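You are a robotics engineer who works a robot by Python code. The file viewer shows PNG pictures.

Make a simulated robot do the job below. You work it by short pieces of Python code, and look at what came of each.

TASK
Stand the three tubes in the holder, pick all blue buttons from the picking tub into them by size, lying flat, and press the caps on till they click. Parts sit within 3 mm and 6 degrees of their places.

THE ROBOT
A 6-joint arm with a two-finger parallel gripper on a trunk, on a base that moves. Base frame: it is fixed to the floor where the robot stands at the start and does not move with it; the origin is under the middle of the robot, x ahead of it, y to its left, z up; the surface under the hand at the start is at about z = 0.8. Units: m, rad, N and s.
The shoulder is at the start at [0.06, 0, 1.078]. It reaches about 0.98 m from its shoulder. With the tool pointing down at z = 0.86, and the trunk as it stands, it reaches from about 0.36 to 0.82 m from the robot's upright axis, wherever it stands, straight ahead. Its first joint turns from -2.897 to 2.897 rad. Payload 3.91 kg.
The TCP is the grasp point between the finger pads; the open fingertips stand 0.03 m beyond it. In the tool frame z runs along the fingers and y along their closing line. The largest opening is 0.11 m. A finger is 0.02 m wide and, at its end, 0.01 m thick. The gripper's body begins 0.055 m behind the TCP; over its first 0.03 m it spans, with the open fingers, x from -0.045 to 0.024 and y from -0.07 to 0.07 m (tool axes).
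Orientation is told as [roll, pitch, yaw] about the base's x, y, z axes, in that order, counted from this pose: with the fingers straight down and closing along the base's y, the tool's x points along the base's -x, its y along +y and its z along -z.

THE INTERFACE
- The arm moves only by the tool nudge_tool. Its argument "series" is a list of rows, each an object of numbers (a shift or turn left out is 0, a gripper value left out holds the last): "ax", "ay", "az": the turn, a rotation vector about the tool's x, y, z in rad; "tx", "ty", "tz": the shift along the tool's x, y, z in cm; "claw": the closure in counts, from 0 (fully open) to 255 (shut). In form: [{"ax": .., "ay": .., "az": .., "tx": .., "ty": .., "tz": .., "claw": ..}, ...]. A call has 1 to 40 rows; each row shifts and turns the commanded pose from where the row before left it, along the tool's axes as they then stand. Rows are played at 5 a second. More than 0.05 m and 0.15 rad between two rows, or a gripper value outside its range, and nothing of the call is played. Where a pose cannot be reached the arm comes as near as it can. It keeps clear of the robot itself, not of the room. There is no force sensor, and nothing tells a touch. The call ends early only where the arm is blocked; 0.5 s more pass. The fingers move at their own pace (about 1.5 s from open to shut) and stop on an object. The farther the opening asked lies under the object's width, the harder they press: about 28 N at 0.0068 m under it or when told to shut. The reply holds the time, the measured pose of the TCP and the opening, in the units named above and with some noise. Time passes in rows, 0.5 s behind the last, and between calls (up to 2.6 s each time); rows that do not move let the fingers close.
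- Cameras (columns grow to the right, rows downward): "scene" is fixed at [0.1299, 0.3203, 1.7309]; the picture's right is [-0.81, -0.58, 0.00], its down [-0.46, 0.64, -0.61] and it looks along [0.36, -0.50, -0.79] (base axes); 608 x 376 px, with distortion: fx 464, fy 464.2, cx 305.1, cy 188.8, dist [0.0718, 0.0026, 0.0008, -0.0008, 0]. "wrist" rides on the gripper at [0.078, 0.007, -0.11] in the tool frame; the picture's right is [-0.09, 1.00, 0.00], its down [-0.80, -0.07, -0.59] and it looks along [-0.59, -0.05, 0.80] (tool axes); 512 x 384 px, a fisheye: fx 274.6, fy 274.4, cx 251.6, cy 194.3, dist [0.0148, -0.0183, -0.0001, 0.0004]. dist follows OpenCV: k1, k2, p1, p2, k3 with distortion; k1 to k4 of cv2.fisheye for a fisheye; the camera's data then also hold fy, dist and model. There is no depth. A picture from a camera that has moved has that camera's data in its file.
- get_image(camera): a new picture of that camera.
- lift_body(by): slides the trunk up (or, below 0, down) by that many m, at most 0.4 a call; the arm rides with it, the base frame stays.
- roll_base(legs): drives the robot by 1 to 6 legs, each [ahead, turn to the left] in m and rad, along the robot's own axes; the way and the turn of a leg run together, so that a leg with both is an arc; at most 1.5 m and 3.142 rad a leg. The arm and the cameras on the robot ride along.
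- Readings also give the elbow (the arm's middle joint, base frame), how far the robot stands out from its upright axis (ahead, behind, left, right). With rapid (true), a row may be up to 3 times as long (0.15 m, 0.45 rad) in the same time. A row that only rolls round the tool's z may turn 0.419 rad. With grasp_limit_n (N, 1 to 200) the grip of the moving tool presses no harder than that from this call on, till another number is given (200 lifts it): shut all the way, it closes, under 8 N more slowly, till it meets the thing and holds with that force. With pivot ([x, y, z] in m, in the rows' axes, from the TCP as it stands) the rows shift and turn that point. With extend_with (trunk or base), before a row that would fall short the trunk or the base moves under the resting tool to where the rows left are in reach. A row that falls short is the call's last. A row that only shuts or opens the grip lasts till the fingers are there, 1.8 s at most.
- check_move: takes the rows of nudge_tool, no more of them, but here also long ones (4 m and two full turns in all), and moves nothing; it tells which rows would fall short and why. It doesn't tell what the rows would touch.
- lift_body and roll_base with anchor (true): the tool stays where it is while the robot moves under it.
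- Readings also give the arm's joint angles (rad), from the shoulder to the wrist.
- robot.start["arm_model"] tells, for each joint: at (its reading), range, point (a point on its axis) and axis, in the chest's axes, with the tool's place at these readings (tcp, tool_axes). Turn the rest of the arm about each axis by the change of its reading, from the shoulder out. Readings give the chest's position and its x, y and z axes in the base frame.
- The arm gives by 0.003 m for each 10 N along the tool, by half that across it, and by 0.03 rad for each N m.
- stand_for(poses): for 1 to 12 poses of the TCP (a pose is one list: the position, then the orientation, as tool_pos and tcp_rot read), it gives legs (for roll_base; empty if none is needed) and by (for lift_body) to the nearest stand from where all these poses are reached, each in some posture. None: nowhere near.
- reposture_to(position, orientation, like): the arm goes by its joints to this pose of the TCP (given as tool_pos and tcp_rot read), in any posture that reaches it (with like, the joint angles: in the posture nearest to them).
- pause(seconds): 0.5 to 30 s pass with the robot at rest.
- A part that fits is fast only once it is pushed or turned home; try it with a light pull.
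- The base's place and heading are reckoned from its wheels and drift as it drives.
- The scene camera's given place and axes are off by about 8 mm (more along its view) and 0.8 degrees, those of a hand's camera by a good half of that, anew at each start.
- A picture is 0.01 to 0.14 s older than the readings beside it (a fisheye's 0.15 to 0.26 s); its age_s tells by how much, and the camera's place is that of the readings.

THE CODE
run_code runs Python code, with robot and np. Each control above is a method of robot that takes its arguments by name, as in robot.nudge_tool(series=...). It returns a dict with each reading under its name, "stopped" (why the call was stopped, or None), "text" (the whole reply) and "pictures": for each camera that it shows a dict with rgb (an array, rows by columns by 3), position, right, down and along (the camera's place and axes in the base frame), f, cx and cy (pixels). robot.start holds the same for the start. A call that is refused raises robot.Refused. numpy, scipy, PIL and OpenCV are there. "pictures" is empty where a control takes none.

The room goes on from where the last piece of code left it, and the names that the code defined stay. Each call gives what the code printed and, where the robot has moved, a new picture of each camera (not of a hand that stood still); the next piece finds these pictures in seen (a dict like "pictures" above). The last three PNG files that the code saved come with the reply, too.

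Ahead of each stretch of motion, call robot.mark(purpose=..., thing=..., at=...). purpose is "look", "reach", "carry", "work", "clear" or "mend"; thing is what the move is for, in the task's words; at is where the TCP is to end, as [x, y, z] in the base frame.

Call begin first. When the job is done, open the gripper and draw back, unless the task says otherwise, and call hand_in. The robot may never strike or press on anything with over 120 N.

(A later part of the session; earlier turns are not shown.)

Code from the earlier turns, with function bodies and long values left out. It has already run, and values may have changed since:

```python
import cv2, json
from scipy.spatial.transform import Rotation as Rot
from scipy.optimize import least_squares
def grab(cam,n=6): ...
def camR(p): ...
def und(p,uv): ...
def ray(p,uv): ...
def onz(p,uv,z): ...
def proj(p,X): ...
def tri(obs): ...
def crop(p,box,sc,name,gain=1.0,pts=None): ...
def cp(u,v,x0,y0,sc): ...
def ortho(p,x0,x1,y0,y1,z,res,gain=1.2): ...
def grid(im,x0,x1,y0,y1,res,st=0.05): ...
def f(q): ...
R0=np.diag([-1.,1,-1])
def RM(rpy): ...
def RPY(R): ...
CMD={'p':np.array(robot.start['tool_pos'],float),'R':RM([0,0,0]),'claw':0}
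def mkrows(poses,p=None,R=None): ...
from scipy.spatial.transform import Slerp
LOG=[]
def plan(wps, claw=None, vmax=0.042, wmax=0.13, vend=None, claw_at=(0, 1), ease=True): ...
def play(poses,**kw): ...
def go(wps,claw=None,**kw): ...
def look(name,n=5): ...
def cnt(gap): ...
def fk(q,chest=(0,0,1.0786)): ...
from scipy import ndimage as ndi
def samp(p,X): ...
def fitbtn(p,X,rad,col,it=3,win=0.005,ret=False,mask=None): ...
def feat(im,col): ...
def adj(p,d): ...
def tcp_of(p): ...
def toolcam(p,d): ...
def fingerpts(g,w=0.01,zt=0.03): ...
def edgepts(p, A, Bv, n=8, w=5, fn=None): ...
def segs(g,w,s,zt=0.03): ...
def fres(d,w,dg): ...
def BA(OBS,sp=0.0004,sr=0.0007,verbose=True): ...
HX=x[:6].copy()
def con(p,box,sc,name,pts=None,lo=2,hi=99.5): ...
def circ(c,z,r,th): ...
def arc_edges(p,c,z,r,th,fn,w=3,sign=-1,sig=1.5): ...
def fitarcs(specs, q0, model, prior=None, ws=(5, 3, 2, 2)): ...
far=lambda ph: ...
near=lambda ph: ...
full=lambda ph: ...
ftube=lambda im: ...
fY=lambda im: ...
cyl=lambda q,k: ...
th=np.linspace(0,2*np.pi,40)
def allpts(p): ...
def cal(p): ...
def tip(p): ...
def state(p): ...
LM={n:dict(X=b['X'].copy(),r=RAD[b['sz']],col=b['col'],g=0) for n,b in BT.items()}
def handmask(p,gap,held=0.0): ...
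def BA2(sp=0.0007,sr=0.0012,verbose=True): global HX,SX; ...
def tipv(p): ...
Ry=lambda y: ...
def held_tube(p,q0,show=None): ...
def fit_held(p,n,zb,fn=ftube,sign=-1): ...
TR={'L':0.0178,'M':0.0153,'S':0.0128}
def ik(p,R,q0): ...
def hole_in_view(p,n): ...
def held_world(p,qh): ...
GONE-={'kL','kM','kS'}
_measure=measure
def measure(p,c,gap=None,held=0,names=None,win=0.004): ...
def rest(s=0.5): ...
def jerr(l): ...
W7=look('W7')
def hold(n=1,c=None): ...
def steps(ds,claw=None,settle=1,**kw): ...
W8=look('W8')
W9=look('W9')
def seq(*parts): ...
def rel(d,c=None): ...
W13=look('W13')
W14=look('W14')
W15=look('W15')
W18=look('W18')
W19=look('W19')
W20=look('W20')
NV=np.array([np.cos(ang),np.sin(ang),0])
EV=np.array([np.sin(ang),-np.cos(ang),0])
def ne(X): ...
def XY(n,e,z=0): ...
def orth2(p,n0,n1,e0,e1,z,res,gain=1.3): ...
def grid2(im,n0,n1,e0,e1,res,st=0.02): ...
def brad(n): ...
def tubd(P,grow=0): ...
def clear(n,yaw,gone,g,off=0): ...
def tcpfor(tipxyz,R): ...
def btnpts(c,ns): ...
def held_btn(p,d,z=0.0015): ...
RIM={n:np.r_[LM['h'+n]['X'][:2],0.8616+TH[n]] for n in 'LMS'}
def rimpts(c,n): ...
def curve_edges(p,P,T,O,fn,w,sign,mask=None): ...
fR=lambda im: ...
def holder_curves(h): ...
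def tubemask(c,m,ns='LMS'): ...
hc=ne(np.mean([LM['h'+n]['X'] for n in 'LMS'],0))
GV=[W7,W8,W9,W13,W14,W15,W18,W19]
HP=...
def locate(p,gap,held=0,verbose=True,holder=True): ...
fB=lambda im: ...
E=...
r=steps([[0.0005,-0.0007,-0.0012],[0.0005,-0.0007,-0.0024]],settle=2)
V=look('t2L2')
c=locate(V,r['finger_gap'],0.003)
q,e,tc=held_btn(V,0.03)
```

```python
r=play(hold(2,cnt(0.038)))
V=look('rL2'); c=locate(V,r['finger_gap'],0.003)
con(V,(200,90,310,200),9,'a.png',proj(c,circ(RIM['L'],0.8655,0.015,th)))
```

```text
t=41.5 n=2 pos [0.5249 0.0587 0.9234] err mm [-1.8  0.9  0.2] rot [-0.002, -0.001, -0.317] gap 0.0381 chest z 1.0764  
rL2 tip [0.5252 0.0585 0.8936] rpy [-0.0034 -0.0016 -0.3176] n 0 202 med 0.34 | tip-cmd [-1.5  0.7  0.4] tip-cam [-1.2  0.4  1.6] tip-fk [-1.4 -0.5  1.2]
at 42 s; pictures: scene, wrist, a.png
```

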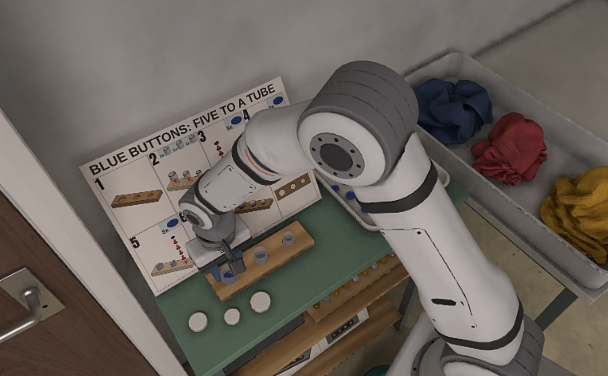

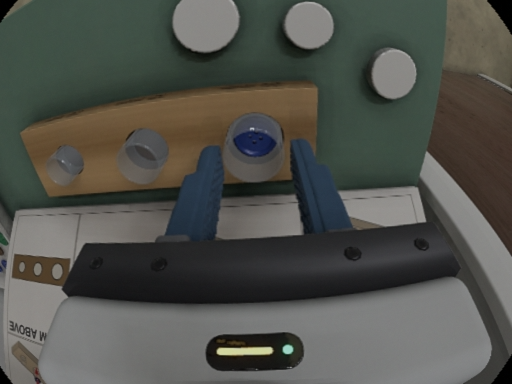

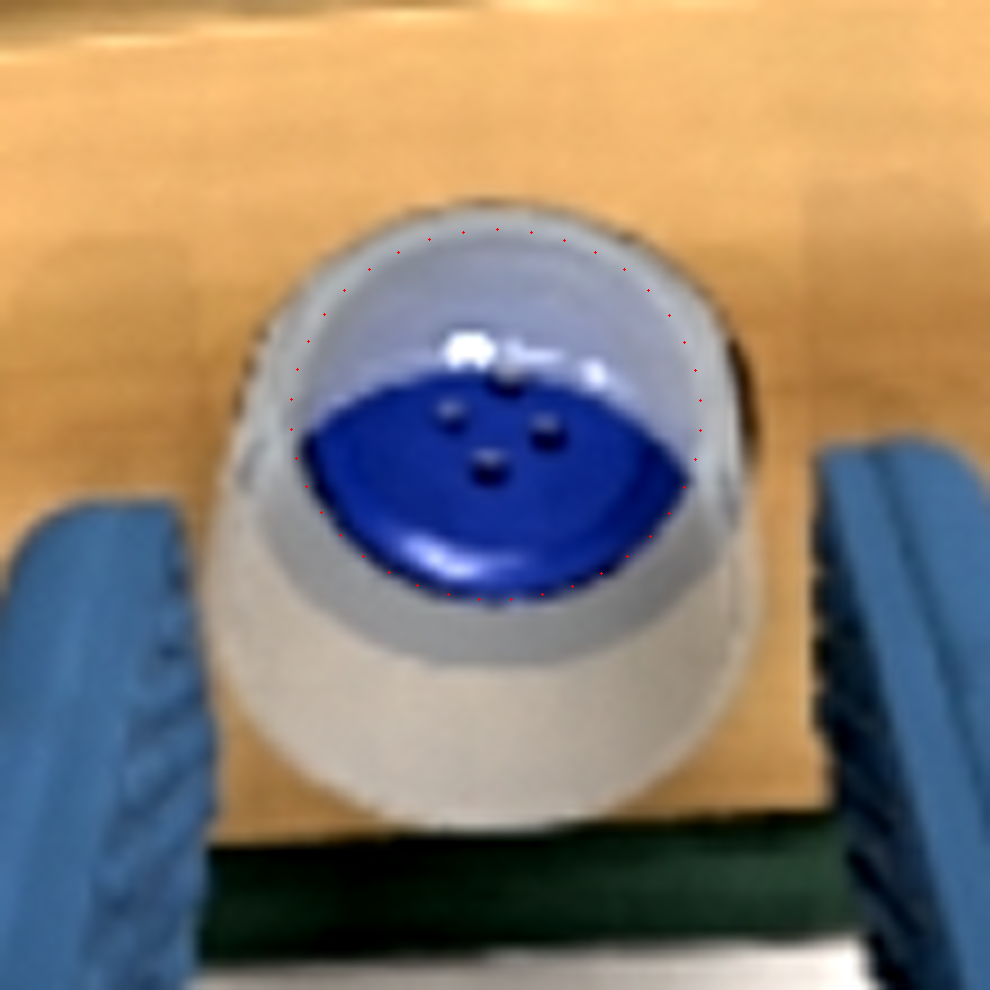

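```python
ZF=0.8541
def box(xs,ys,zs): return np.array([[a,b,c] for a in xs for b in ys for c in zs])
HANDP=np.vstack([box(np.linspace(-.045,.024,5),np.linspace(-.07,.07,15),[-.055,-.07,-.085,-.10]),
  box([.06,.10],[-.015,.03],[-.09,-.14]),
  np.array([[0.055*np.cos(t),0.055*np.sin(t),z] for t in np.linspace(0,6.28,24) for z in np.linspace(-.11,-.26,8)]),
  box([-.01,.01],[-.036,.036],[.03,0,-.03])])
def board_clear(poses,pts=None):
    pts=HANDP if pts is None else pts; best=1; wall=1
    ps=[(CMD['p'],CMD['R'])]+[q[:2] for q in poses]
    for (a,A),(b,Bq) in zip(ps[:-1],ps[1:]):
        for u in(0.33,0.67,1):
            Q=Slerp([0,1],Rot.from_matrix([A,Bq]))(u).as_matrix(); P=a+(b-a)*u+pts@Q.T; N=ne(P)
            face=(0.5345+0.60*(P[:,2]-0.857)-N[:,0])*0.857
            dd=np.stack([face,N[:,1]-0.063,P[:,2]-1.12],1); dist=np.where((dd>0).any(1),np.linalg.norm(np.maximum(dd,0),axis=1),dd.max(1))
            best=min(best,dist.min()); wall=min(wall,0.724-N[:,0].max())
    return best,wall
def gapn(n): return 2*brad(n)+0.008
TB={2:'L',1:'M',0:'S'}; WORD={'L':'large','M':'medium','S':'small'}
def via_pts(X,z=0.955):
    n_,e_=ne(X)
    if n_>0.53: return [XY(0.485,max(0.06,min(e_,0.16)-0.05),z+0.005),XY(n_-0.05,max(e_,0.155),z)]
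    return [XY(0.47,(e_-0.15)/2+0.02,z+0.003)]
def to_button(n,yaw=-18,hover=0.013,g=None,off=(0,0),R=None):
    X=LM[n]['X']+off[0]*NV+off[1]*EV; R=Ry(yaw) if R is None else R; g=g or gapn(n)
    robot.mark(purpose='reach',thing=WORD[n[0]]+' blue button',at=tcpfor([X[0],X[1],ZF],R).tolist())
    p0=CMD['p'].copy(); hv=tcpfor([X[0],X[1]+0.0007,ZF+hover],R); vs=via_pts(X)
    sl=Slerp([0,1],Rot.from_matrix([CMD['R'],R])); fr=[0.55,0.95] if len(vs)==2 else [0.5]
    top=hv.copy(); top[2]=max(hv[2]+0.012,0.925)
    wps=[(p0+[0,0,0.016]+0.008*EV,CMD['R'])]+[(v,sl(f).as_matrix()) for v,f in zip(vs,fr)]+[(top,R),(hv,R)]
    ps=seq(lambda:plan(wps,claw=cnt(g),claw_at=(0.15,1)),lambda:hold(2)); bc=board_clear(ps); print('clear',np.round(bc,3)); assert min(bc)>0.005
    r=play(ps); V=look('h'+n); c=locate(V,r['finger_gap']); return V
def btn_now(V,n):
    c=V['c']; m=handmask(V,V['read']['finger_gap'])
    a=fitbtn(c,LM[n]['X'],brad(n)-0.0005,'b',win=0.005,mask=lambda uv,t:m[np.clip(uv[:,1].astype(int),0,383),np.clip(uv[:,0].astype(int),0,511)]==0)
    print(n,'at',a['X'],'moved',np.round((a['X']-LM[n]['X'])[:2]*1e3,1),'d %.1f n %d'%(a['r']*2e3,a['n'])); return a['X']
def down(V,n,off=(0,0),z=None):
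    X=btn_now(V,n)+off[0]*NV+off[1]*EV; e=X-V['tip']; dz=(ZF-0.0006 if z is None else z)-V['tip'][2]; assert np.hypot(*e[:2])<0.006
    k=[0.5,0.85,1] if dz>-0.02 else [0.3,0.65,0.9,1]
    r=steps([[e[0],e[1],dz*f] for f in k],settle=2)
    V=look('g'+n); locate(V,r['finger_gap']); X=btn_now(V,n); print('offset in hand',np.round(R0@V['Rt'].T@(X-V['tip'])*1e3,1)); return V
def grip(V,n):
    dz=V['tip'][2]-ZF; assert dz<0.003
    ps=(rel([0,0,-dz-0.0003]) if dz>0.0008 else []); ps=ps+[((ps[-1][0] if ps else CMD['p'].copy()),CMD['R'],255)]
    r=play(ps); V=look('c'+n); locate(V,r['finger_gap'],0.003); d=2*brad(n)
    assert d-0.0035<r['finger_gap']<d+0.0005
    zb=LM[n]['X'][2]+0.0003-V['tip'][2]; q,e,tc=held_btn(V,d,zb); print('held',np.round(q*1e3,2),'zb %.1f'%(zb*1e3)); GONE.add(n)
    HB.update(n=n,q=q,zb=zb,Rb=V['Rt'].copy()); return V
HB={}
DEV={'L':np.array([-0.0012,0.0003,0]),'M':np.array([-0.001,-0.0005,0]),'S':np.array([-0.001,-0.0005,0])}
def to_tube(n,R=None,h=0.0022):
    t=n[0]; R=Ry(-18) if R is None else R; X=LM[n]['X']
    off=R@R0@np.r_[HB['q'][:2],0]; off[2]=0
    tgt=tcpfor(RIM[t]+[0,0,h]-off-DEV[t],R)
    robot.mark(purpose='carry',thing=WORD[t]+' blue button',at=(tgt-[0,0,0.001]).tolist())
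    p0=CMD['p'].copy(); vs=via_pts(X)[::-1]; sl=Slerp([0,1],Rot.from_matrix([CMD['R'],R])); fr=[0.05,0.45] if len(vs)==2 else [0.5]
    wps=[(p0+[0,0,0.04],CMD['R'])]+[(v,sl(f).as_matrix()) for v,f in zip(vs,fr)]+[(tgt+0.012*EV+[0,0,0.018],R),(tgt,R)]
    ps=seq(lambda:plan(wps),lambda:hold(2)); bc=board_clear(ps); print('clear',np.round(bc,3)); assert min(bc)>0.005
    r=play(ps); return over(n)
def over(n):
    t=n[0]; V=look('t'+n); c=locate(V,LOG[-1]['finger_gap'],0.003); q,e,tc=held_btn(V,2*brad(n),HB['zb'])
    B_=held_world(V,np.r_[q[:2],HB['zb']]); o=B_-RIM[t]; o[2]=V['tip'][2]-RIM[t][2]; V['off']=o
    print('held',np.round(q*1e3,2),'off mm',np.round(o*1e3,2)); con(V,(210,100,300,195),8,'a.png',rimpts(c,t)); return V
def align(V,n,zt=0.0006,gain=0.8):
    o=V['off']; d=np.array([-o[0]*gain,-o[1]*gain,zt-o[2]])
    steps([d*[1,1,0.5],d],settle=2); return over(n)
def drop(n,g=None):
    t=n[0]; robot.mark(purpose='clear',thing=WORD[t]+' blue button',at=CMD['p'].tolist())
    r=play(hold(2,cnt(g or gapn(n)))); V=look('r'+n); c=locate(V,r['finger_gap'],0.003)
    STK[t]+=1; con(V,(200,90,310,200),8,'b.png',proj(c,circ(RIM[t],0.8636+THK[t]*(STK[t]-0.5),brad(n),th))); return V
STK={'L':1,'M':0,'S':0}; THK={'L':0.004,'M':0.0035,'S':0.003}
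V=to_button('L3'); V=down(V,'L3'); V=grip(V,'L3'); V=to_tube('L3')
```

```text
clear [0.057 0.186]
t=45.0 n=17 pos [ 0.3639 -0.375   0.8965] err mm [ 0.  -1.5 -0.6] rot [0.0, 0.0, -0.317] gap 0.0381 chest z 1.0764  
hL3 tip [ 0.3647 -0.3756  0.867 ] rpy [ 0.0003  0.0001 -0.322 ] n 8 0 med 1.07 | tip-cmd [ 0.8 -2.  -0.1] tip-cam [ 1.4 -0.9 -0.3] tip-fk [1.6 0.1 1.5]
L3 at [ 0.3637 -0.3743  0.8556] moved [-0.2 -0. ] d 29.0 n 70
t=46.1 n=5 pos [ 0.364  -0.3725  0.8846] err mm [ 1.1 -0.3  1. ] rot [0.0, -0.001, -0.317] gap 0.038 chest z 1.0765  
gL3 tip [ 0.3645 -0.3721  0.8536] rpy [ 0.002  -0.0026 -0.3216] n 8 0 med 0.70 | tip-cmd [1.6 0.1 0. ] tip-cam [ 1.2  1.7 -0.6] tip-fk [0.9 1.4 0.2]
L3 at [ 0.3637 -0.3744  0.8556] moved [-0.2 -0.2] d 28.7 n 59
offset in hand [-0.1 -2.4  2. ]
t=47.4 n=1 pos [ 0.3639 -0.3723  0.8846] err mm [ 1.  -0.1  1. ] rot [0.0, 0.0, -0.319] gap 0.0286 chest z 1.0764  
cL3 tip [ 0.3643 -0.3718  0.8536] rpy [ 0.0033 -0.0008 -0.3227] n 7 0 med 0.59 | tip-cmd [ 1.4  0.4 -0.1] tip-cam [ 1.1  1.7 -0.7] tip-fk [1.  1.2 0.3]
held [-0.07  0.1  14.88] zb 2.3
clear [0.055 0.187]
t=51.0 n=17 pos [0.5254 0.0563 0.9236] err mm [-0.8 -1.2 -1.4] rot [0.0, 0.0, -0.319] gap 0.0285 chest z 1.0764  
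tL3 tip [0.5246 0.0554 0.8949] rpy [-0.0024 -0.0004 -0.3185] n 0 207 med 0.36 | tip-cmd [-1.6 -2.1 -0.1] tip-cam [-1.8 -0.5 -0.3] tip-fk [-0.3 -0.4  1.2]
held [-0.02  0.03 15.02] off mm [-0.4  -2.45  2.11]
at 51 s; pictures: scene, wrist, a.png
```

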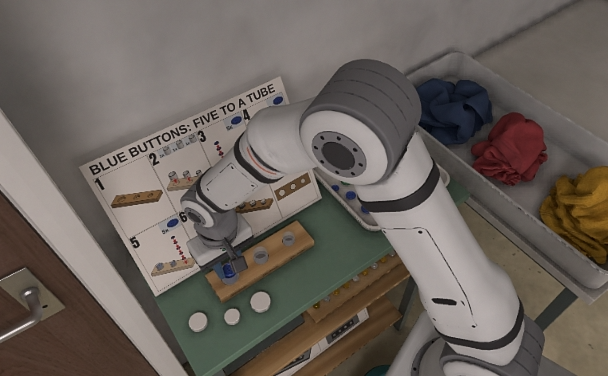

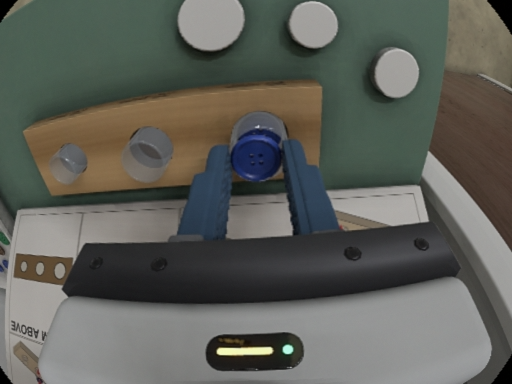

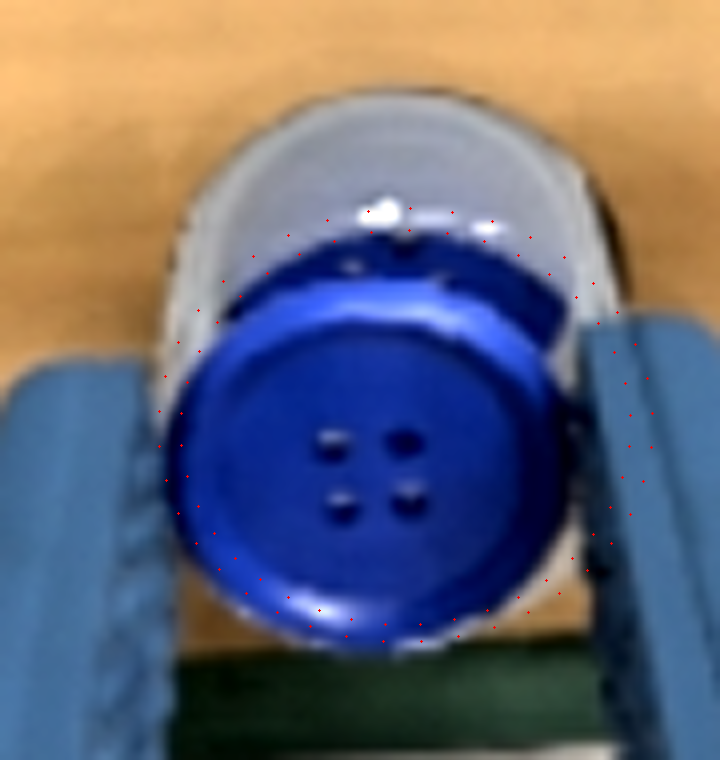

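```python
def centre(V,n,tol=0.0007,zmax=0.0016,tries=3):
    for k in range(tries):
        o=V['off']
        if np.hypot(*o[:2])<tol and o[2]<zmax: return V,True
        V=align(V,n,zt=0.0008,gain=0.75)
    o=V['off']; return V,(np.hypot(*o[:2])<tol and o[2]<zmax)
V,ok=centre(V,'L3')
if ok: V=drop('L3')
```

```text
t=51.8 n=4 pos [0.5237 0.0596 0.9229] err mm [-2.8  0.3 -0.8] rot [0.0, 0.0, -0.319] gap 0.0285 chest z 1.0764  
tL3 tip [0.5244 0.0581 0.8939] rpy [-0.0023 -0.0002 -0.3182] n 0 208 med 0.32 | tip-cmd [-2.2 -1.3  0.2] tip-cam [-2.2 -0.4 -0.3] tip-fk [-0.6 -0.6  2. ]
held [ 0.02  0.34 15.24] off mm [-0.52  0.49  1.1 ]
t=52.7 n=4 pos [0.5257 0.0596 0.9227] err mm [-1.2  0.6 -0.7] rot [0.0, 0.0, -0.319] gap 0.0285 chest z 1.0764  
tL3 tip [0.5253 0.0587 0.8938] rpy [-0.0017  0.0003 -0.3179] n 0 206 med 0.29 | tip-cmd [-1.7 -0.3  0.4] tip-cam [-2.1  0.9  1.5] tip-fk [-0.4 -0.6  1.9]
held [-0.13  0.07 14.98] off mm [0.16 0.87 1.02]
t=53.6 n=4 pos [0.5256 0.058  0.9229] err mm [-1.2 -0.3 -0.3] rot [0.0, 0.0, -0.319] gap 0.0285 chest z 1.0764  
tL3 tip [0.5252 0.0573 0.8937] rpy [-0.0028 -0.0002 -0.3184] n 0 207 med 0.35 | tip-cmd [-1.6 -1.   0.5] tip-cam [-2.3 -0.   0.5] tip-fk [-0.6 -0.5  1.8]
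held [-0.04  0.12 15.07] off mm [ 0.16 -0.48  0.91]
t=54.4 n=2 pos [0.5257 0.058  0.9226] err mm [-1.1 -0.3 -0.6] rot [0.0, 0.0, -0.319] gap 0.0376 chest z 1.0764  
rL3 tip [0.5252 0.0573 0.8934] rpy [-0.0028  0.0002 -0.3183] n 0 200 med 0.37 | tip-cmd [-1.6 -1.   0.3] tip-cam [-2.3 -0.1  0.6] tip-fk [-0.6 -0.5  1.5]
at 54 s; pictures: scene, wrist, a.png, b.png
```

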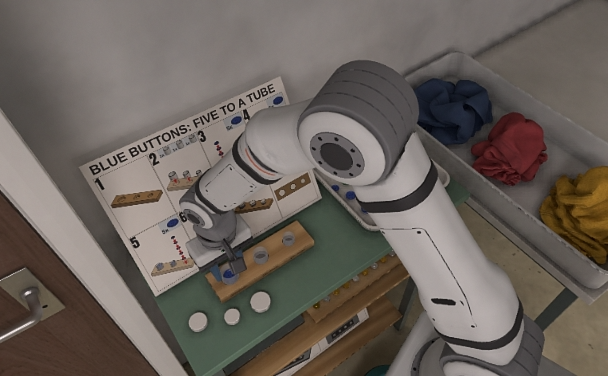

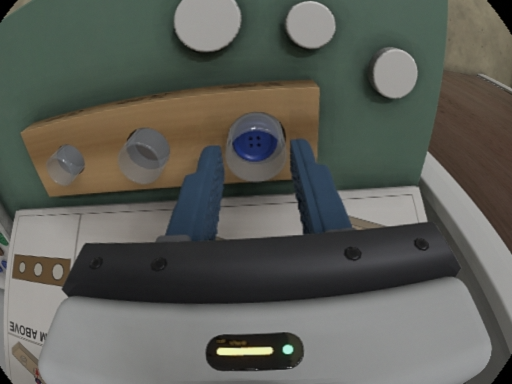

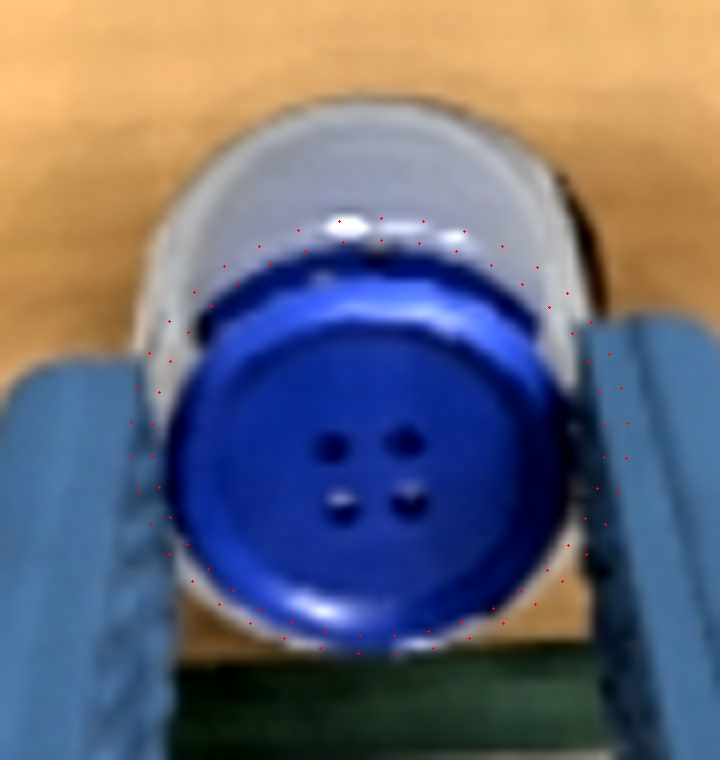

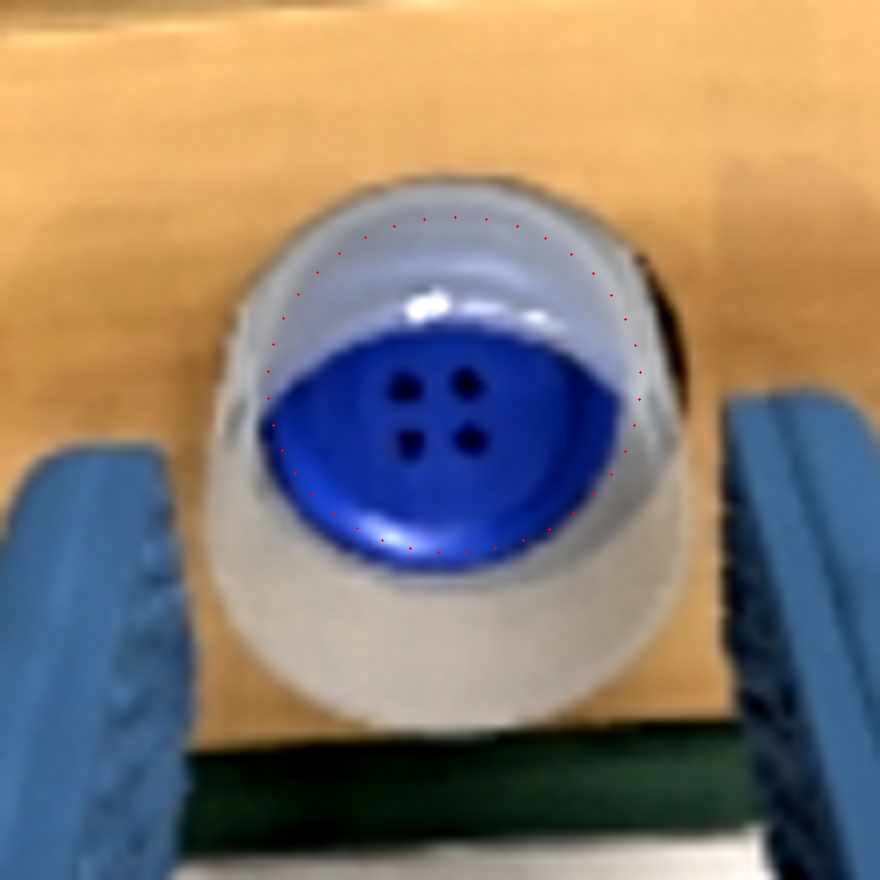

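```python
DEV['L']=np.array([-0.0014,-0.0006,0]); THK={'L':0.0048,'M':0.0042,'S':0.0036}
def align(V,n,zt=0.0008,gain=0.75):
    o=V['off']; d=np.array([-o[0]*0.8,-o[1]*0.65,min(0,zt-o[2]) if o[2]>0 else zt-o[2]])
    steps([d*[1,1,0.5],d],settle=2); return over(n)
def down(V,n,off=(0,0),z=None):
    X=btn_now(V,n)+off[0]*NV+off[1]*EV; e=(X-V['tip'])*0.75; dz=(ZF-0.0005 if z is None else z)-V['tip'][2]; assert np.hypot(*e[:2])<0.006
    k=[0.5,0.85,1] if dz>-0.02 else [0.3,0.65,0.9,1]
    r=steps([[e[0],e[1],dz*f] for f in k],settle=2)
    V=look('g'+n); locate(V,r['finger_gap']); X=btn_now(V,n); V['inh']=R0@V['Rt'].T@(X-V['tip']); print('offset in hand',np.round(V['inh']*1e3,1)); return V
def cycle(n,yaw=-18,**kw):
    global V
    V=to_button(n,yaw,**kw); V=down(V,n,kw.get('off',(0,0))); V=grip(V,n); V=to_tube(n); V,ok=centre(V,n,tol=0.0008,zmax=0.002)
    if ok: V=drop(n)
    else: print('NOT DROPPED')
cycle('L4')
```

```text
clear [0.057 0.187]
t=57.9 n=17 pos [ 0.324  -0.3528  0.8957] err mm [ 2.   1.7 -1.4] rot [0.0, 0.0, -0.317] gap 0.0376 chest z 1.0764  
hL4 tip [ 0.3254 -0.3519  0.8659] rpy [ 0.0022 -0.0018 -0.3192] n 4 0 med 0.41 | tip-cmd [ 3.4  2.6 -1.2] tip-cam [-0.4  0.8 -1.9] tip-fk [2.  0.6 0.8]
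L4 at [ 0.3221 -0.3551  0.8556] moved [0. 0.] d 28.8 n 50
t=59.0 n=5 pos [ 0.3198 -0.3581  0.8846] err mm [ 0.3 -1.2 -0.2] rot [0.0, 0.0, -0.319] gap 0.0376 chest z 1.0764  
gL4 tip [ 0.3212 -0.3564  0.8541] rpy [ 0.0016 -0.0008 -0.321 ] n 4 0 med 0.43 | tip-cmd [ 1.6  0.5 -0.7] tip-cam [-0.2  1.2 -0.4] tip-fk [1.1 1.1 0.5]
L4 at [ 0.322  -0.3551  0.8556] moved [0. 0.] d 28.8 n 46
offset in hand [0.4 1.5 1.5]
t=60.0 n=1 pos [ 0.3199 -0.3582  0.8844] err mm [ 0.4 -1.3 -0.4] rot [0.0, 0.0, -0.319] gap 0.0287 chest z 1.0764  
cL4 tip [ 0.3215 -0.3567  0.8534] rpy [ 0.0011 -0.001  -0.321 ] n 2 0 med 0.32 | tip-cmd [ 1.9  0.2 -1.4] tip-cam [ 0.1  0.9 -0.8] tip-fk [ 1.7  0.9 -0.2]
held [ 0.1  -0.07 15.  ] zb 2.5
clear [0.056 0.187]
t=63.9 n=18 pos [0.5254 0.057  0.9237] err mm [-0.9 -1.6 -1.3] rot [0.0, 0.0, -0.319] gap 0.0286 chest z 1.0764  
tL4 tip [0.524  0.0575 0.8954] rpy [-0.003  -0.0002 -0.319 ] n 0 208 med 0.33 | tip-cmd [-2.3 -1.1  0.4] tip-cam [-2.5 -0.1  1.5] tip-fk [-1.7 -0.4  2.1]
held [ 0.07  0.02 14.99] off mm [-0.94 -0.43  2.63]
t=64.8 n=4 pos [0.5247 0.0581 0.9224] err mm [-2.4 -0.8 -0.8] rot [0.0, 0.0, -0.319] gap 0.0286 chest z 1.0764  
tL4 tip [0.5253 0.0574 0.8938] rpy [-0.0022 -0.0005 -0.3184] n 0 207 med 0.29 | tip-cmd [-1.8 -1.5  0.6] tip-cam [-1.3 -0.1  1.4] tip-fk [-0.1 -0.5  1.9]
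held [ 0.09 -0.01 15.  ] off mm [ 0.36 -0.56  0.99]
t=65.6 n=2 pos [0.5248 0.0581 0.9221] err mm [-2.3 -0.8 -1.1] rot [0.0, 0.0, -0.319] gap 0.0375 chest z 1.0764  
rL4 tip [0.5254 0.0573 0.8935] rpy [-0.0026 -0.0002 -0.3186] n 0 203 med 0.31 | tip-cmd [-1.7 -1.6  0.3] tip-cam [-1.3 -0.2  1.4] tip-fk [-1.  -0.6  1.1]
at 66 s; pictures: scene, wrist, a.png, b.png
```

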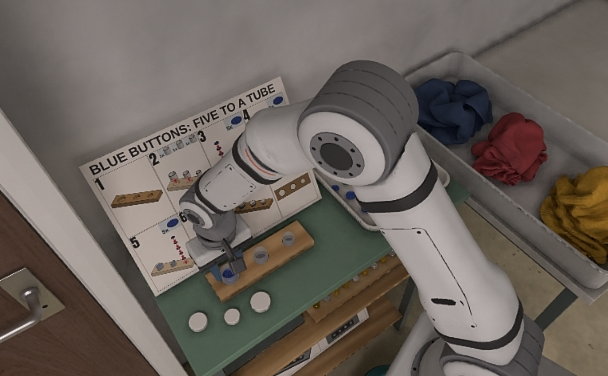

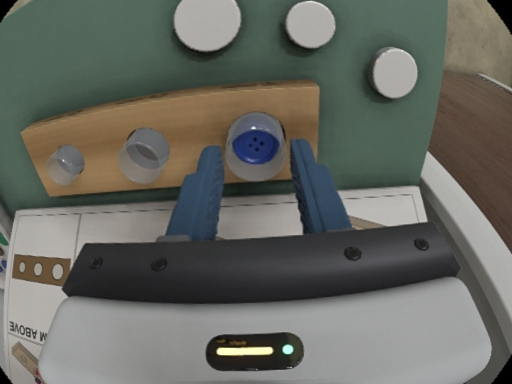

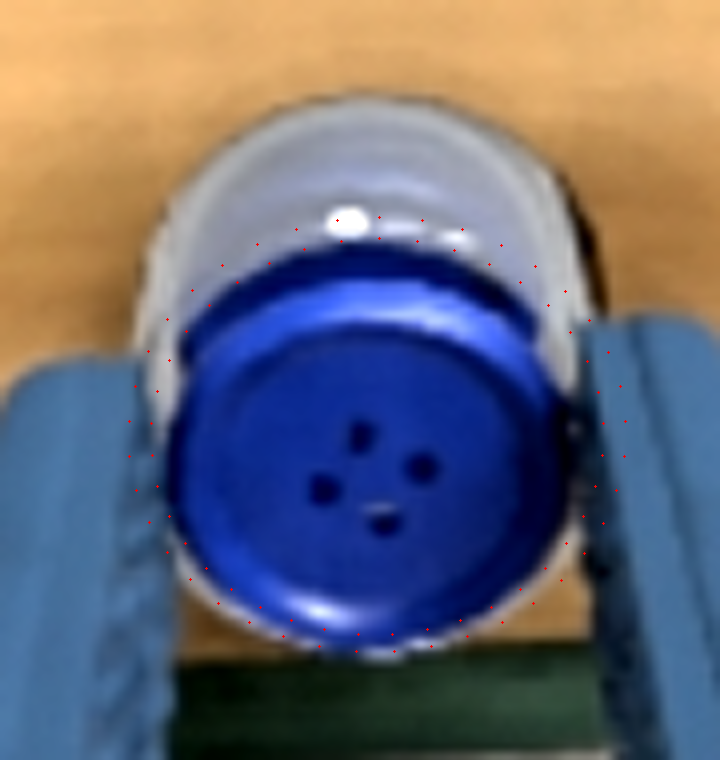

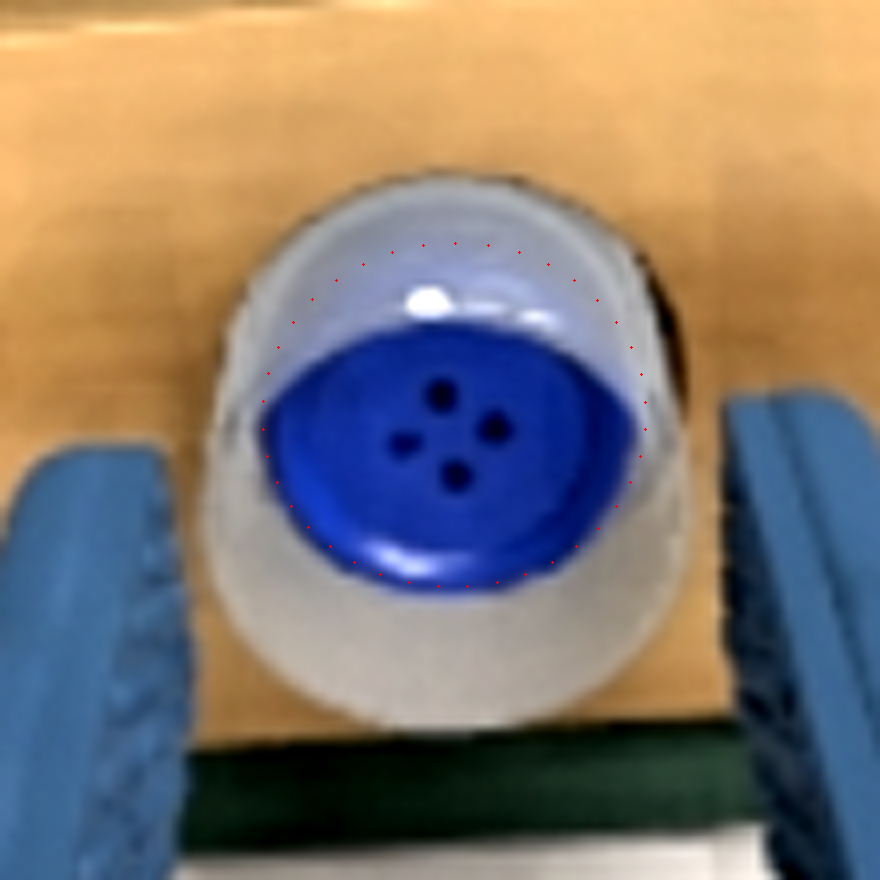

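```python
DEV['L']=np.array([-0.0017,-0.0010,0.0004])
print([(y,np.round(np.array(clear('L1',y,GONE,0.038)[:2])*1e3,1).tolist()) for y in range(-18,60,10)])
V=to_button('L1',40); V=down(V,'L1'); Sg1=grab('scene',6); Vg1=V
crop(V,(0,0,512,240),2.5,'a.png',1.5)
V=grip(V,'L1'); V=to_tube('L1'); V,ok=centre(V,'L1',tol=0.0008,zmax=0.002)
if ok: V=drop('L1')
crop(Vg1,(0,0,512,240),2.5,'a.png',1.5); crop(Sg1,(300,60,480,250),6,'c.png',1.4)
```

```text
[(-18, [17.1, 4.6]), (-8, [19.9, 3.4]), (2, [17.1, 3.0]), (12, [15.3, 3.5]), (22, [15.5, 5.0]), (32, [16.2, 7.3]), (42, [12.1, 10.5]), (52, [8.8, 14.3])]
clear [0.057 0.181]
t=68.5 n=14 pos [ 0.3863 -0.2601  0.8963] err mm [-3.  -2.2 -0.8] rot [0.0, -0.005, 0.698] gap 0.0375 chest z 1.0764  
hL1 tip [ 0.3887 -0.2591  0.8664] rpy [ 0.001  -0.0058  0.6926] n 13 0 med 0.60 | tip-cmd [-0.6 -1.2 -0.7] tip-cam [-0.4  0.3 -1.1] tip-fk [2.  0.6 0.1]
L1 at [ 0.3893 -0.2585  0.8556] moved [0.  0.1] d 28.8 n 72
t=69.6 n=5 pos [ 0.3868 -0.2578  0.8829] err mm [-3.  -0.4 -1.4] rot [0.0, -0.004, 0.696] gap 0.0375 chest z 1.0764  
gL1 tip [ 0.389 -0.258  0.854] rpy [ 0.0006 -0.0056  0.6913] n 13 0 med 0.57 | tip-cmd [-0.7 -0.6 -0.3] tip-cam [ 0.3  0.2 -0.3] tip-fk [1.3 0.7 0.5]
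L1 at [ 0.3892 -0.2585  0.8556] moved [-0.   0.1] d 28.3 n 53
offset in hand [-0.2 -0.5  1.6]
t=70.6 n=1 pos [ 0.3869 -0.2578  0.8831] err mm [-2.9 -0.4 -1.2] rot [0.0, -0.004, 0.696] gap 0.0285 chest z 1.0764  
cL1 tip [ 0.3892 -0.2583  0.8541] rpy [ 0.0005 -0.0047  0.6915] n 12 0 med 0.53 | tip-cmd [-0.6 -0.8 -0.2] tip-cam [ 0.5  0.  -0.3] tip-fk [1.9 0.3 0.6]
held [ 0.31 -0.01 14.9 ] zb 1.8
clear [0.055 0.181]
t=73.6 n=14 pos [0.5259 0.0592 0.9244] err mm [-0.5  0.2 -0.2] rot [0.0, -0.001, -0.317] gap 0.0285 chest z 1.0764  
tL1 tip [0.5254 0.0592 0.8942] rpy [-0.0006  0.0004 -0.3186] n 0 205 med 0.30 | tip-cmd [-1.   0.2 -0.4] tip-cam [-0.5  0.8  0.6] tip-fk [-0.3  0.1  1.9]
held [-0.24 -0.14 14.84] off mm [0.15 1.28 1.41]
t=74.4 n=4 pos [0.5258 0.0572 0.9218] err mm [-0.5 -1.  -2.2] rot [0.0, -0.001, -0.317] gap 0.0285 chest z 1.0764  
tL1 tip [0.525  0.0572 0.8937] rpy [-0.0007 -0.     -0.3176] n 0 206 med 0.36 | tip-cmd [-1.3 -0.9 -0.3] tip-cam [-1.7 -0.   0.2] tip-fk [ 0.  -0.8  1.8]
held [ 0.14  0.08 15.2 ] off mm [ 0.19 -0.64  0.89]
t=75.2 n=2 pos [0.5259 0.0572 0.9215] err mm [-0.4 -1.  -2.5] rot [0.0, -0.001, -0.317] gap 0.0376 chest z 1.0764  
rL1 tip [0.5252 0.0573 0.8935] rpy [-0.0012 -0.0002 -0.3174] n 0 201 med 0.35 | tip-cmd [-1.1 -0.9 -0.5] tip-cam [-1.8  0.   0.2] tip-fk [-0.  -0.8  2.1]
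at 75 s; pictures: scene, wrist, b.png, a.png, c.png
```

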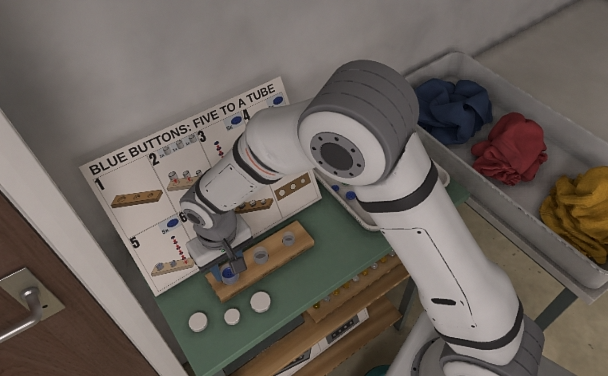

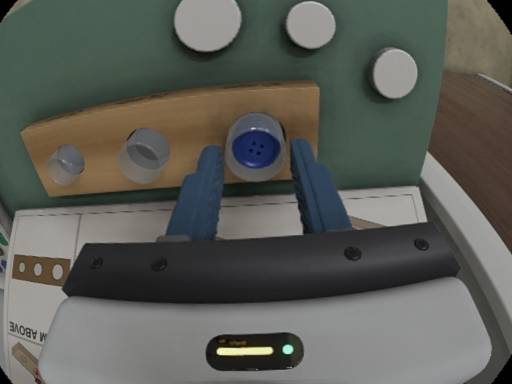

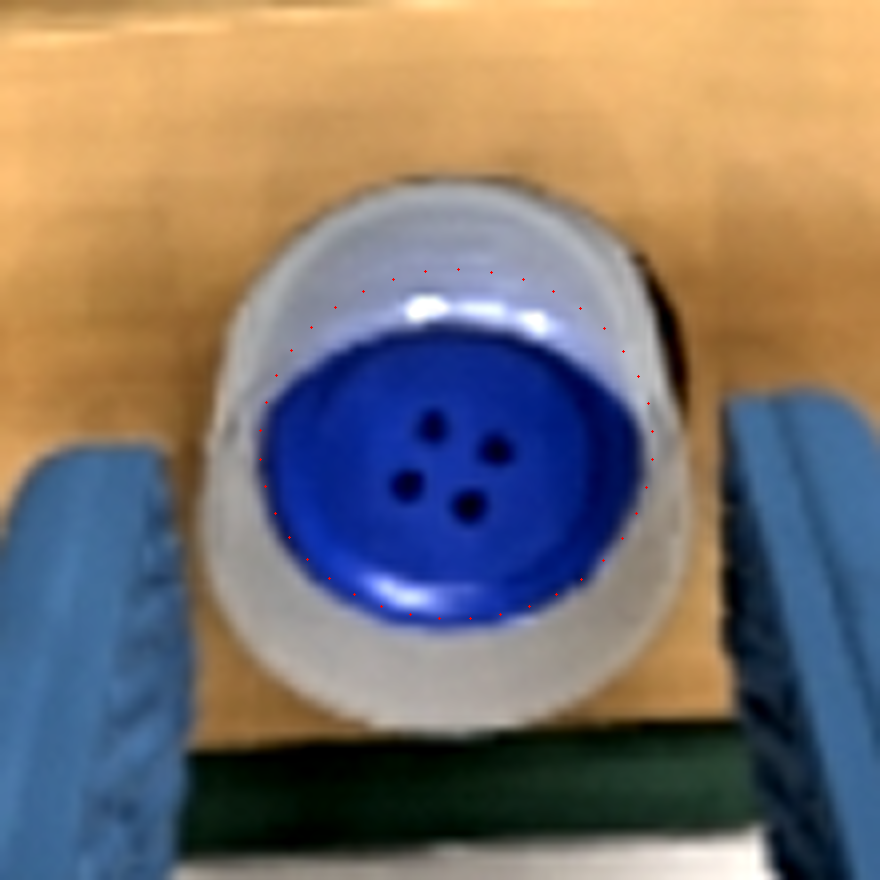

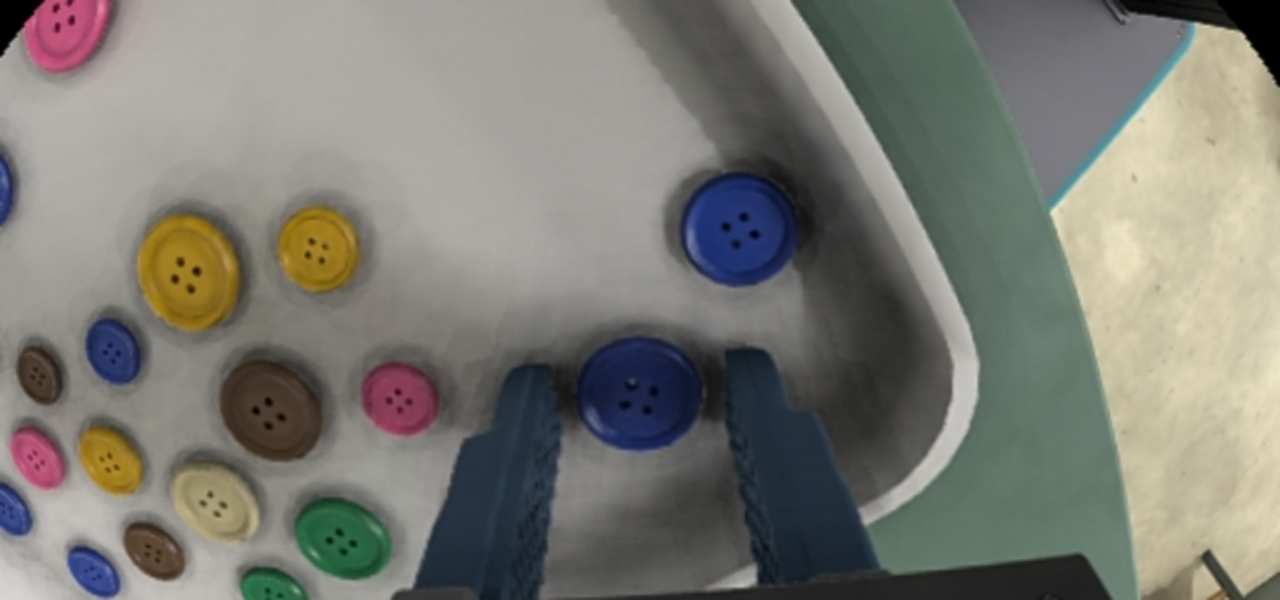

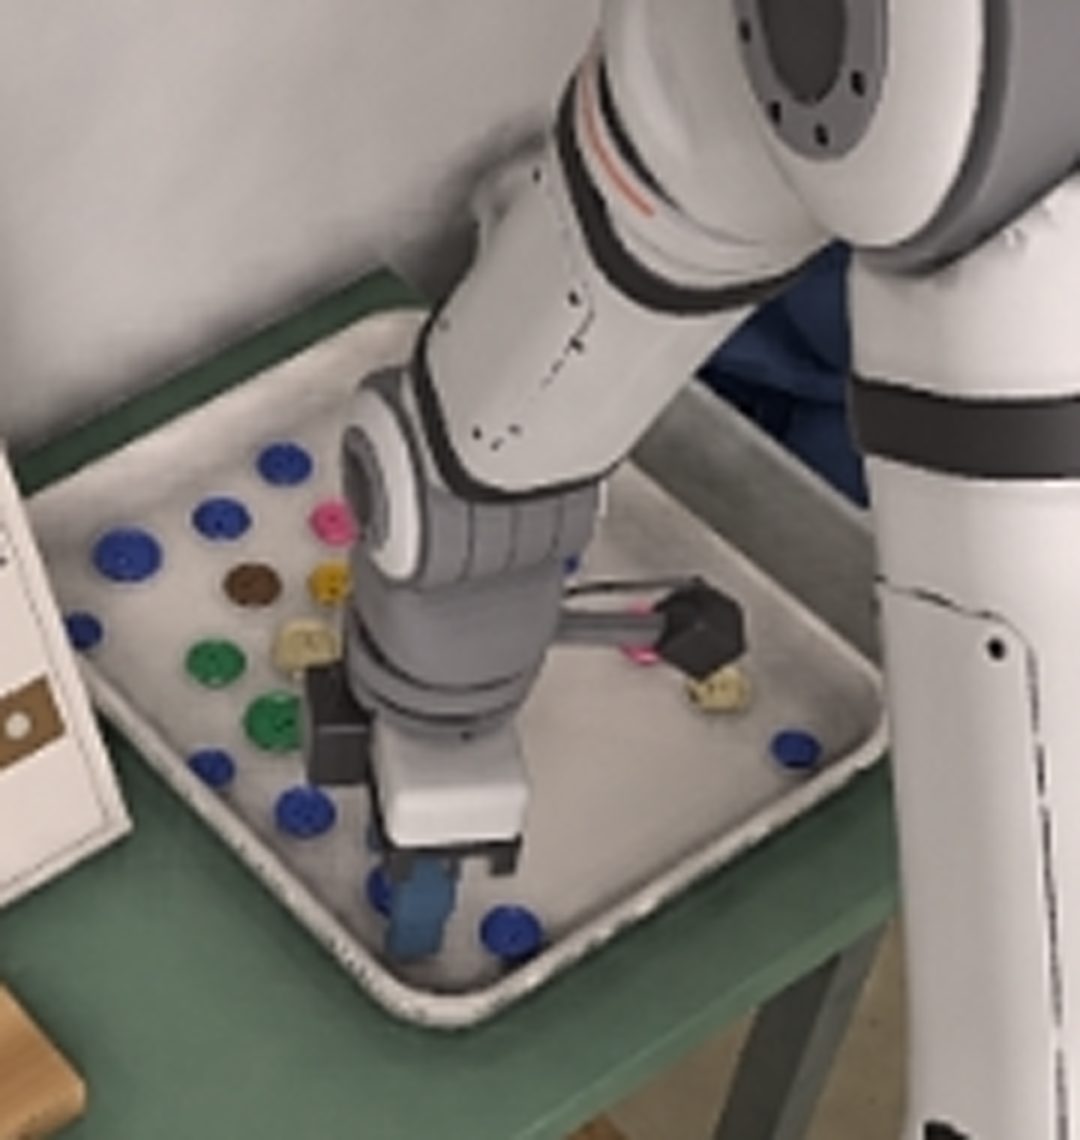

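```python
DEV['L']=np.array([-0.0015,-0.0005,0.0])
HANDP=np.vstack([box([-.025,0,.025],np.linspace(-.072,.072,15),[-.055,-.07,-.085,-.10]),box([-.046,-.035],np.linspace(-.03,.03,7),[-.055,-.07,-.085,-.105]),
  box([.06,.105],[-.015,.03],[-.09,-.14]),
  np.array([[0.05*np.cos(t),0.05*np.sin(t),z] for t in np.linspace(0,6.28,24) for z in np.linspace(-.11,-.26,8)]),
  box([-.01,.01],[-.036,.036],[.03,0,-.03])])
V=to_button('L5',-20,g=0.037,hover=0.015)
crop(V,(0,0,512,260),3,'a.png',1.5); Sx=grab('scene',4); crop(Sx,(240,20,460,240),5,'b.png',1.4)
X=btn_now(V,'L5')
```

```text
clear [0.011 0.023]
t=78.9 n=17 pos [ 0.5753 -0.3393  0.8973] err mm [ 1.8  1.6 -1.8] rot [0.0, 0.002, -0.343] gap 0.0376 chest z 1.0764  
hL5 tip [ 0.575  -0.3402  0.8673] rpy [-0.0026  0.003  -0.347 ] n 9 0 med 1.05 | tip-cmd [ 1.4  0.7 -1.8] tip-cam [-1.9  0.2 -1. ] tip-fk [0.8 0.3 0.8]
L5 at [ 0.5716 -0.3402  0.8556] moved [-1.9  1.4] d 29.1 n 41
at 79 s; pictures: scene, wrist, a.png, b.png
```

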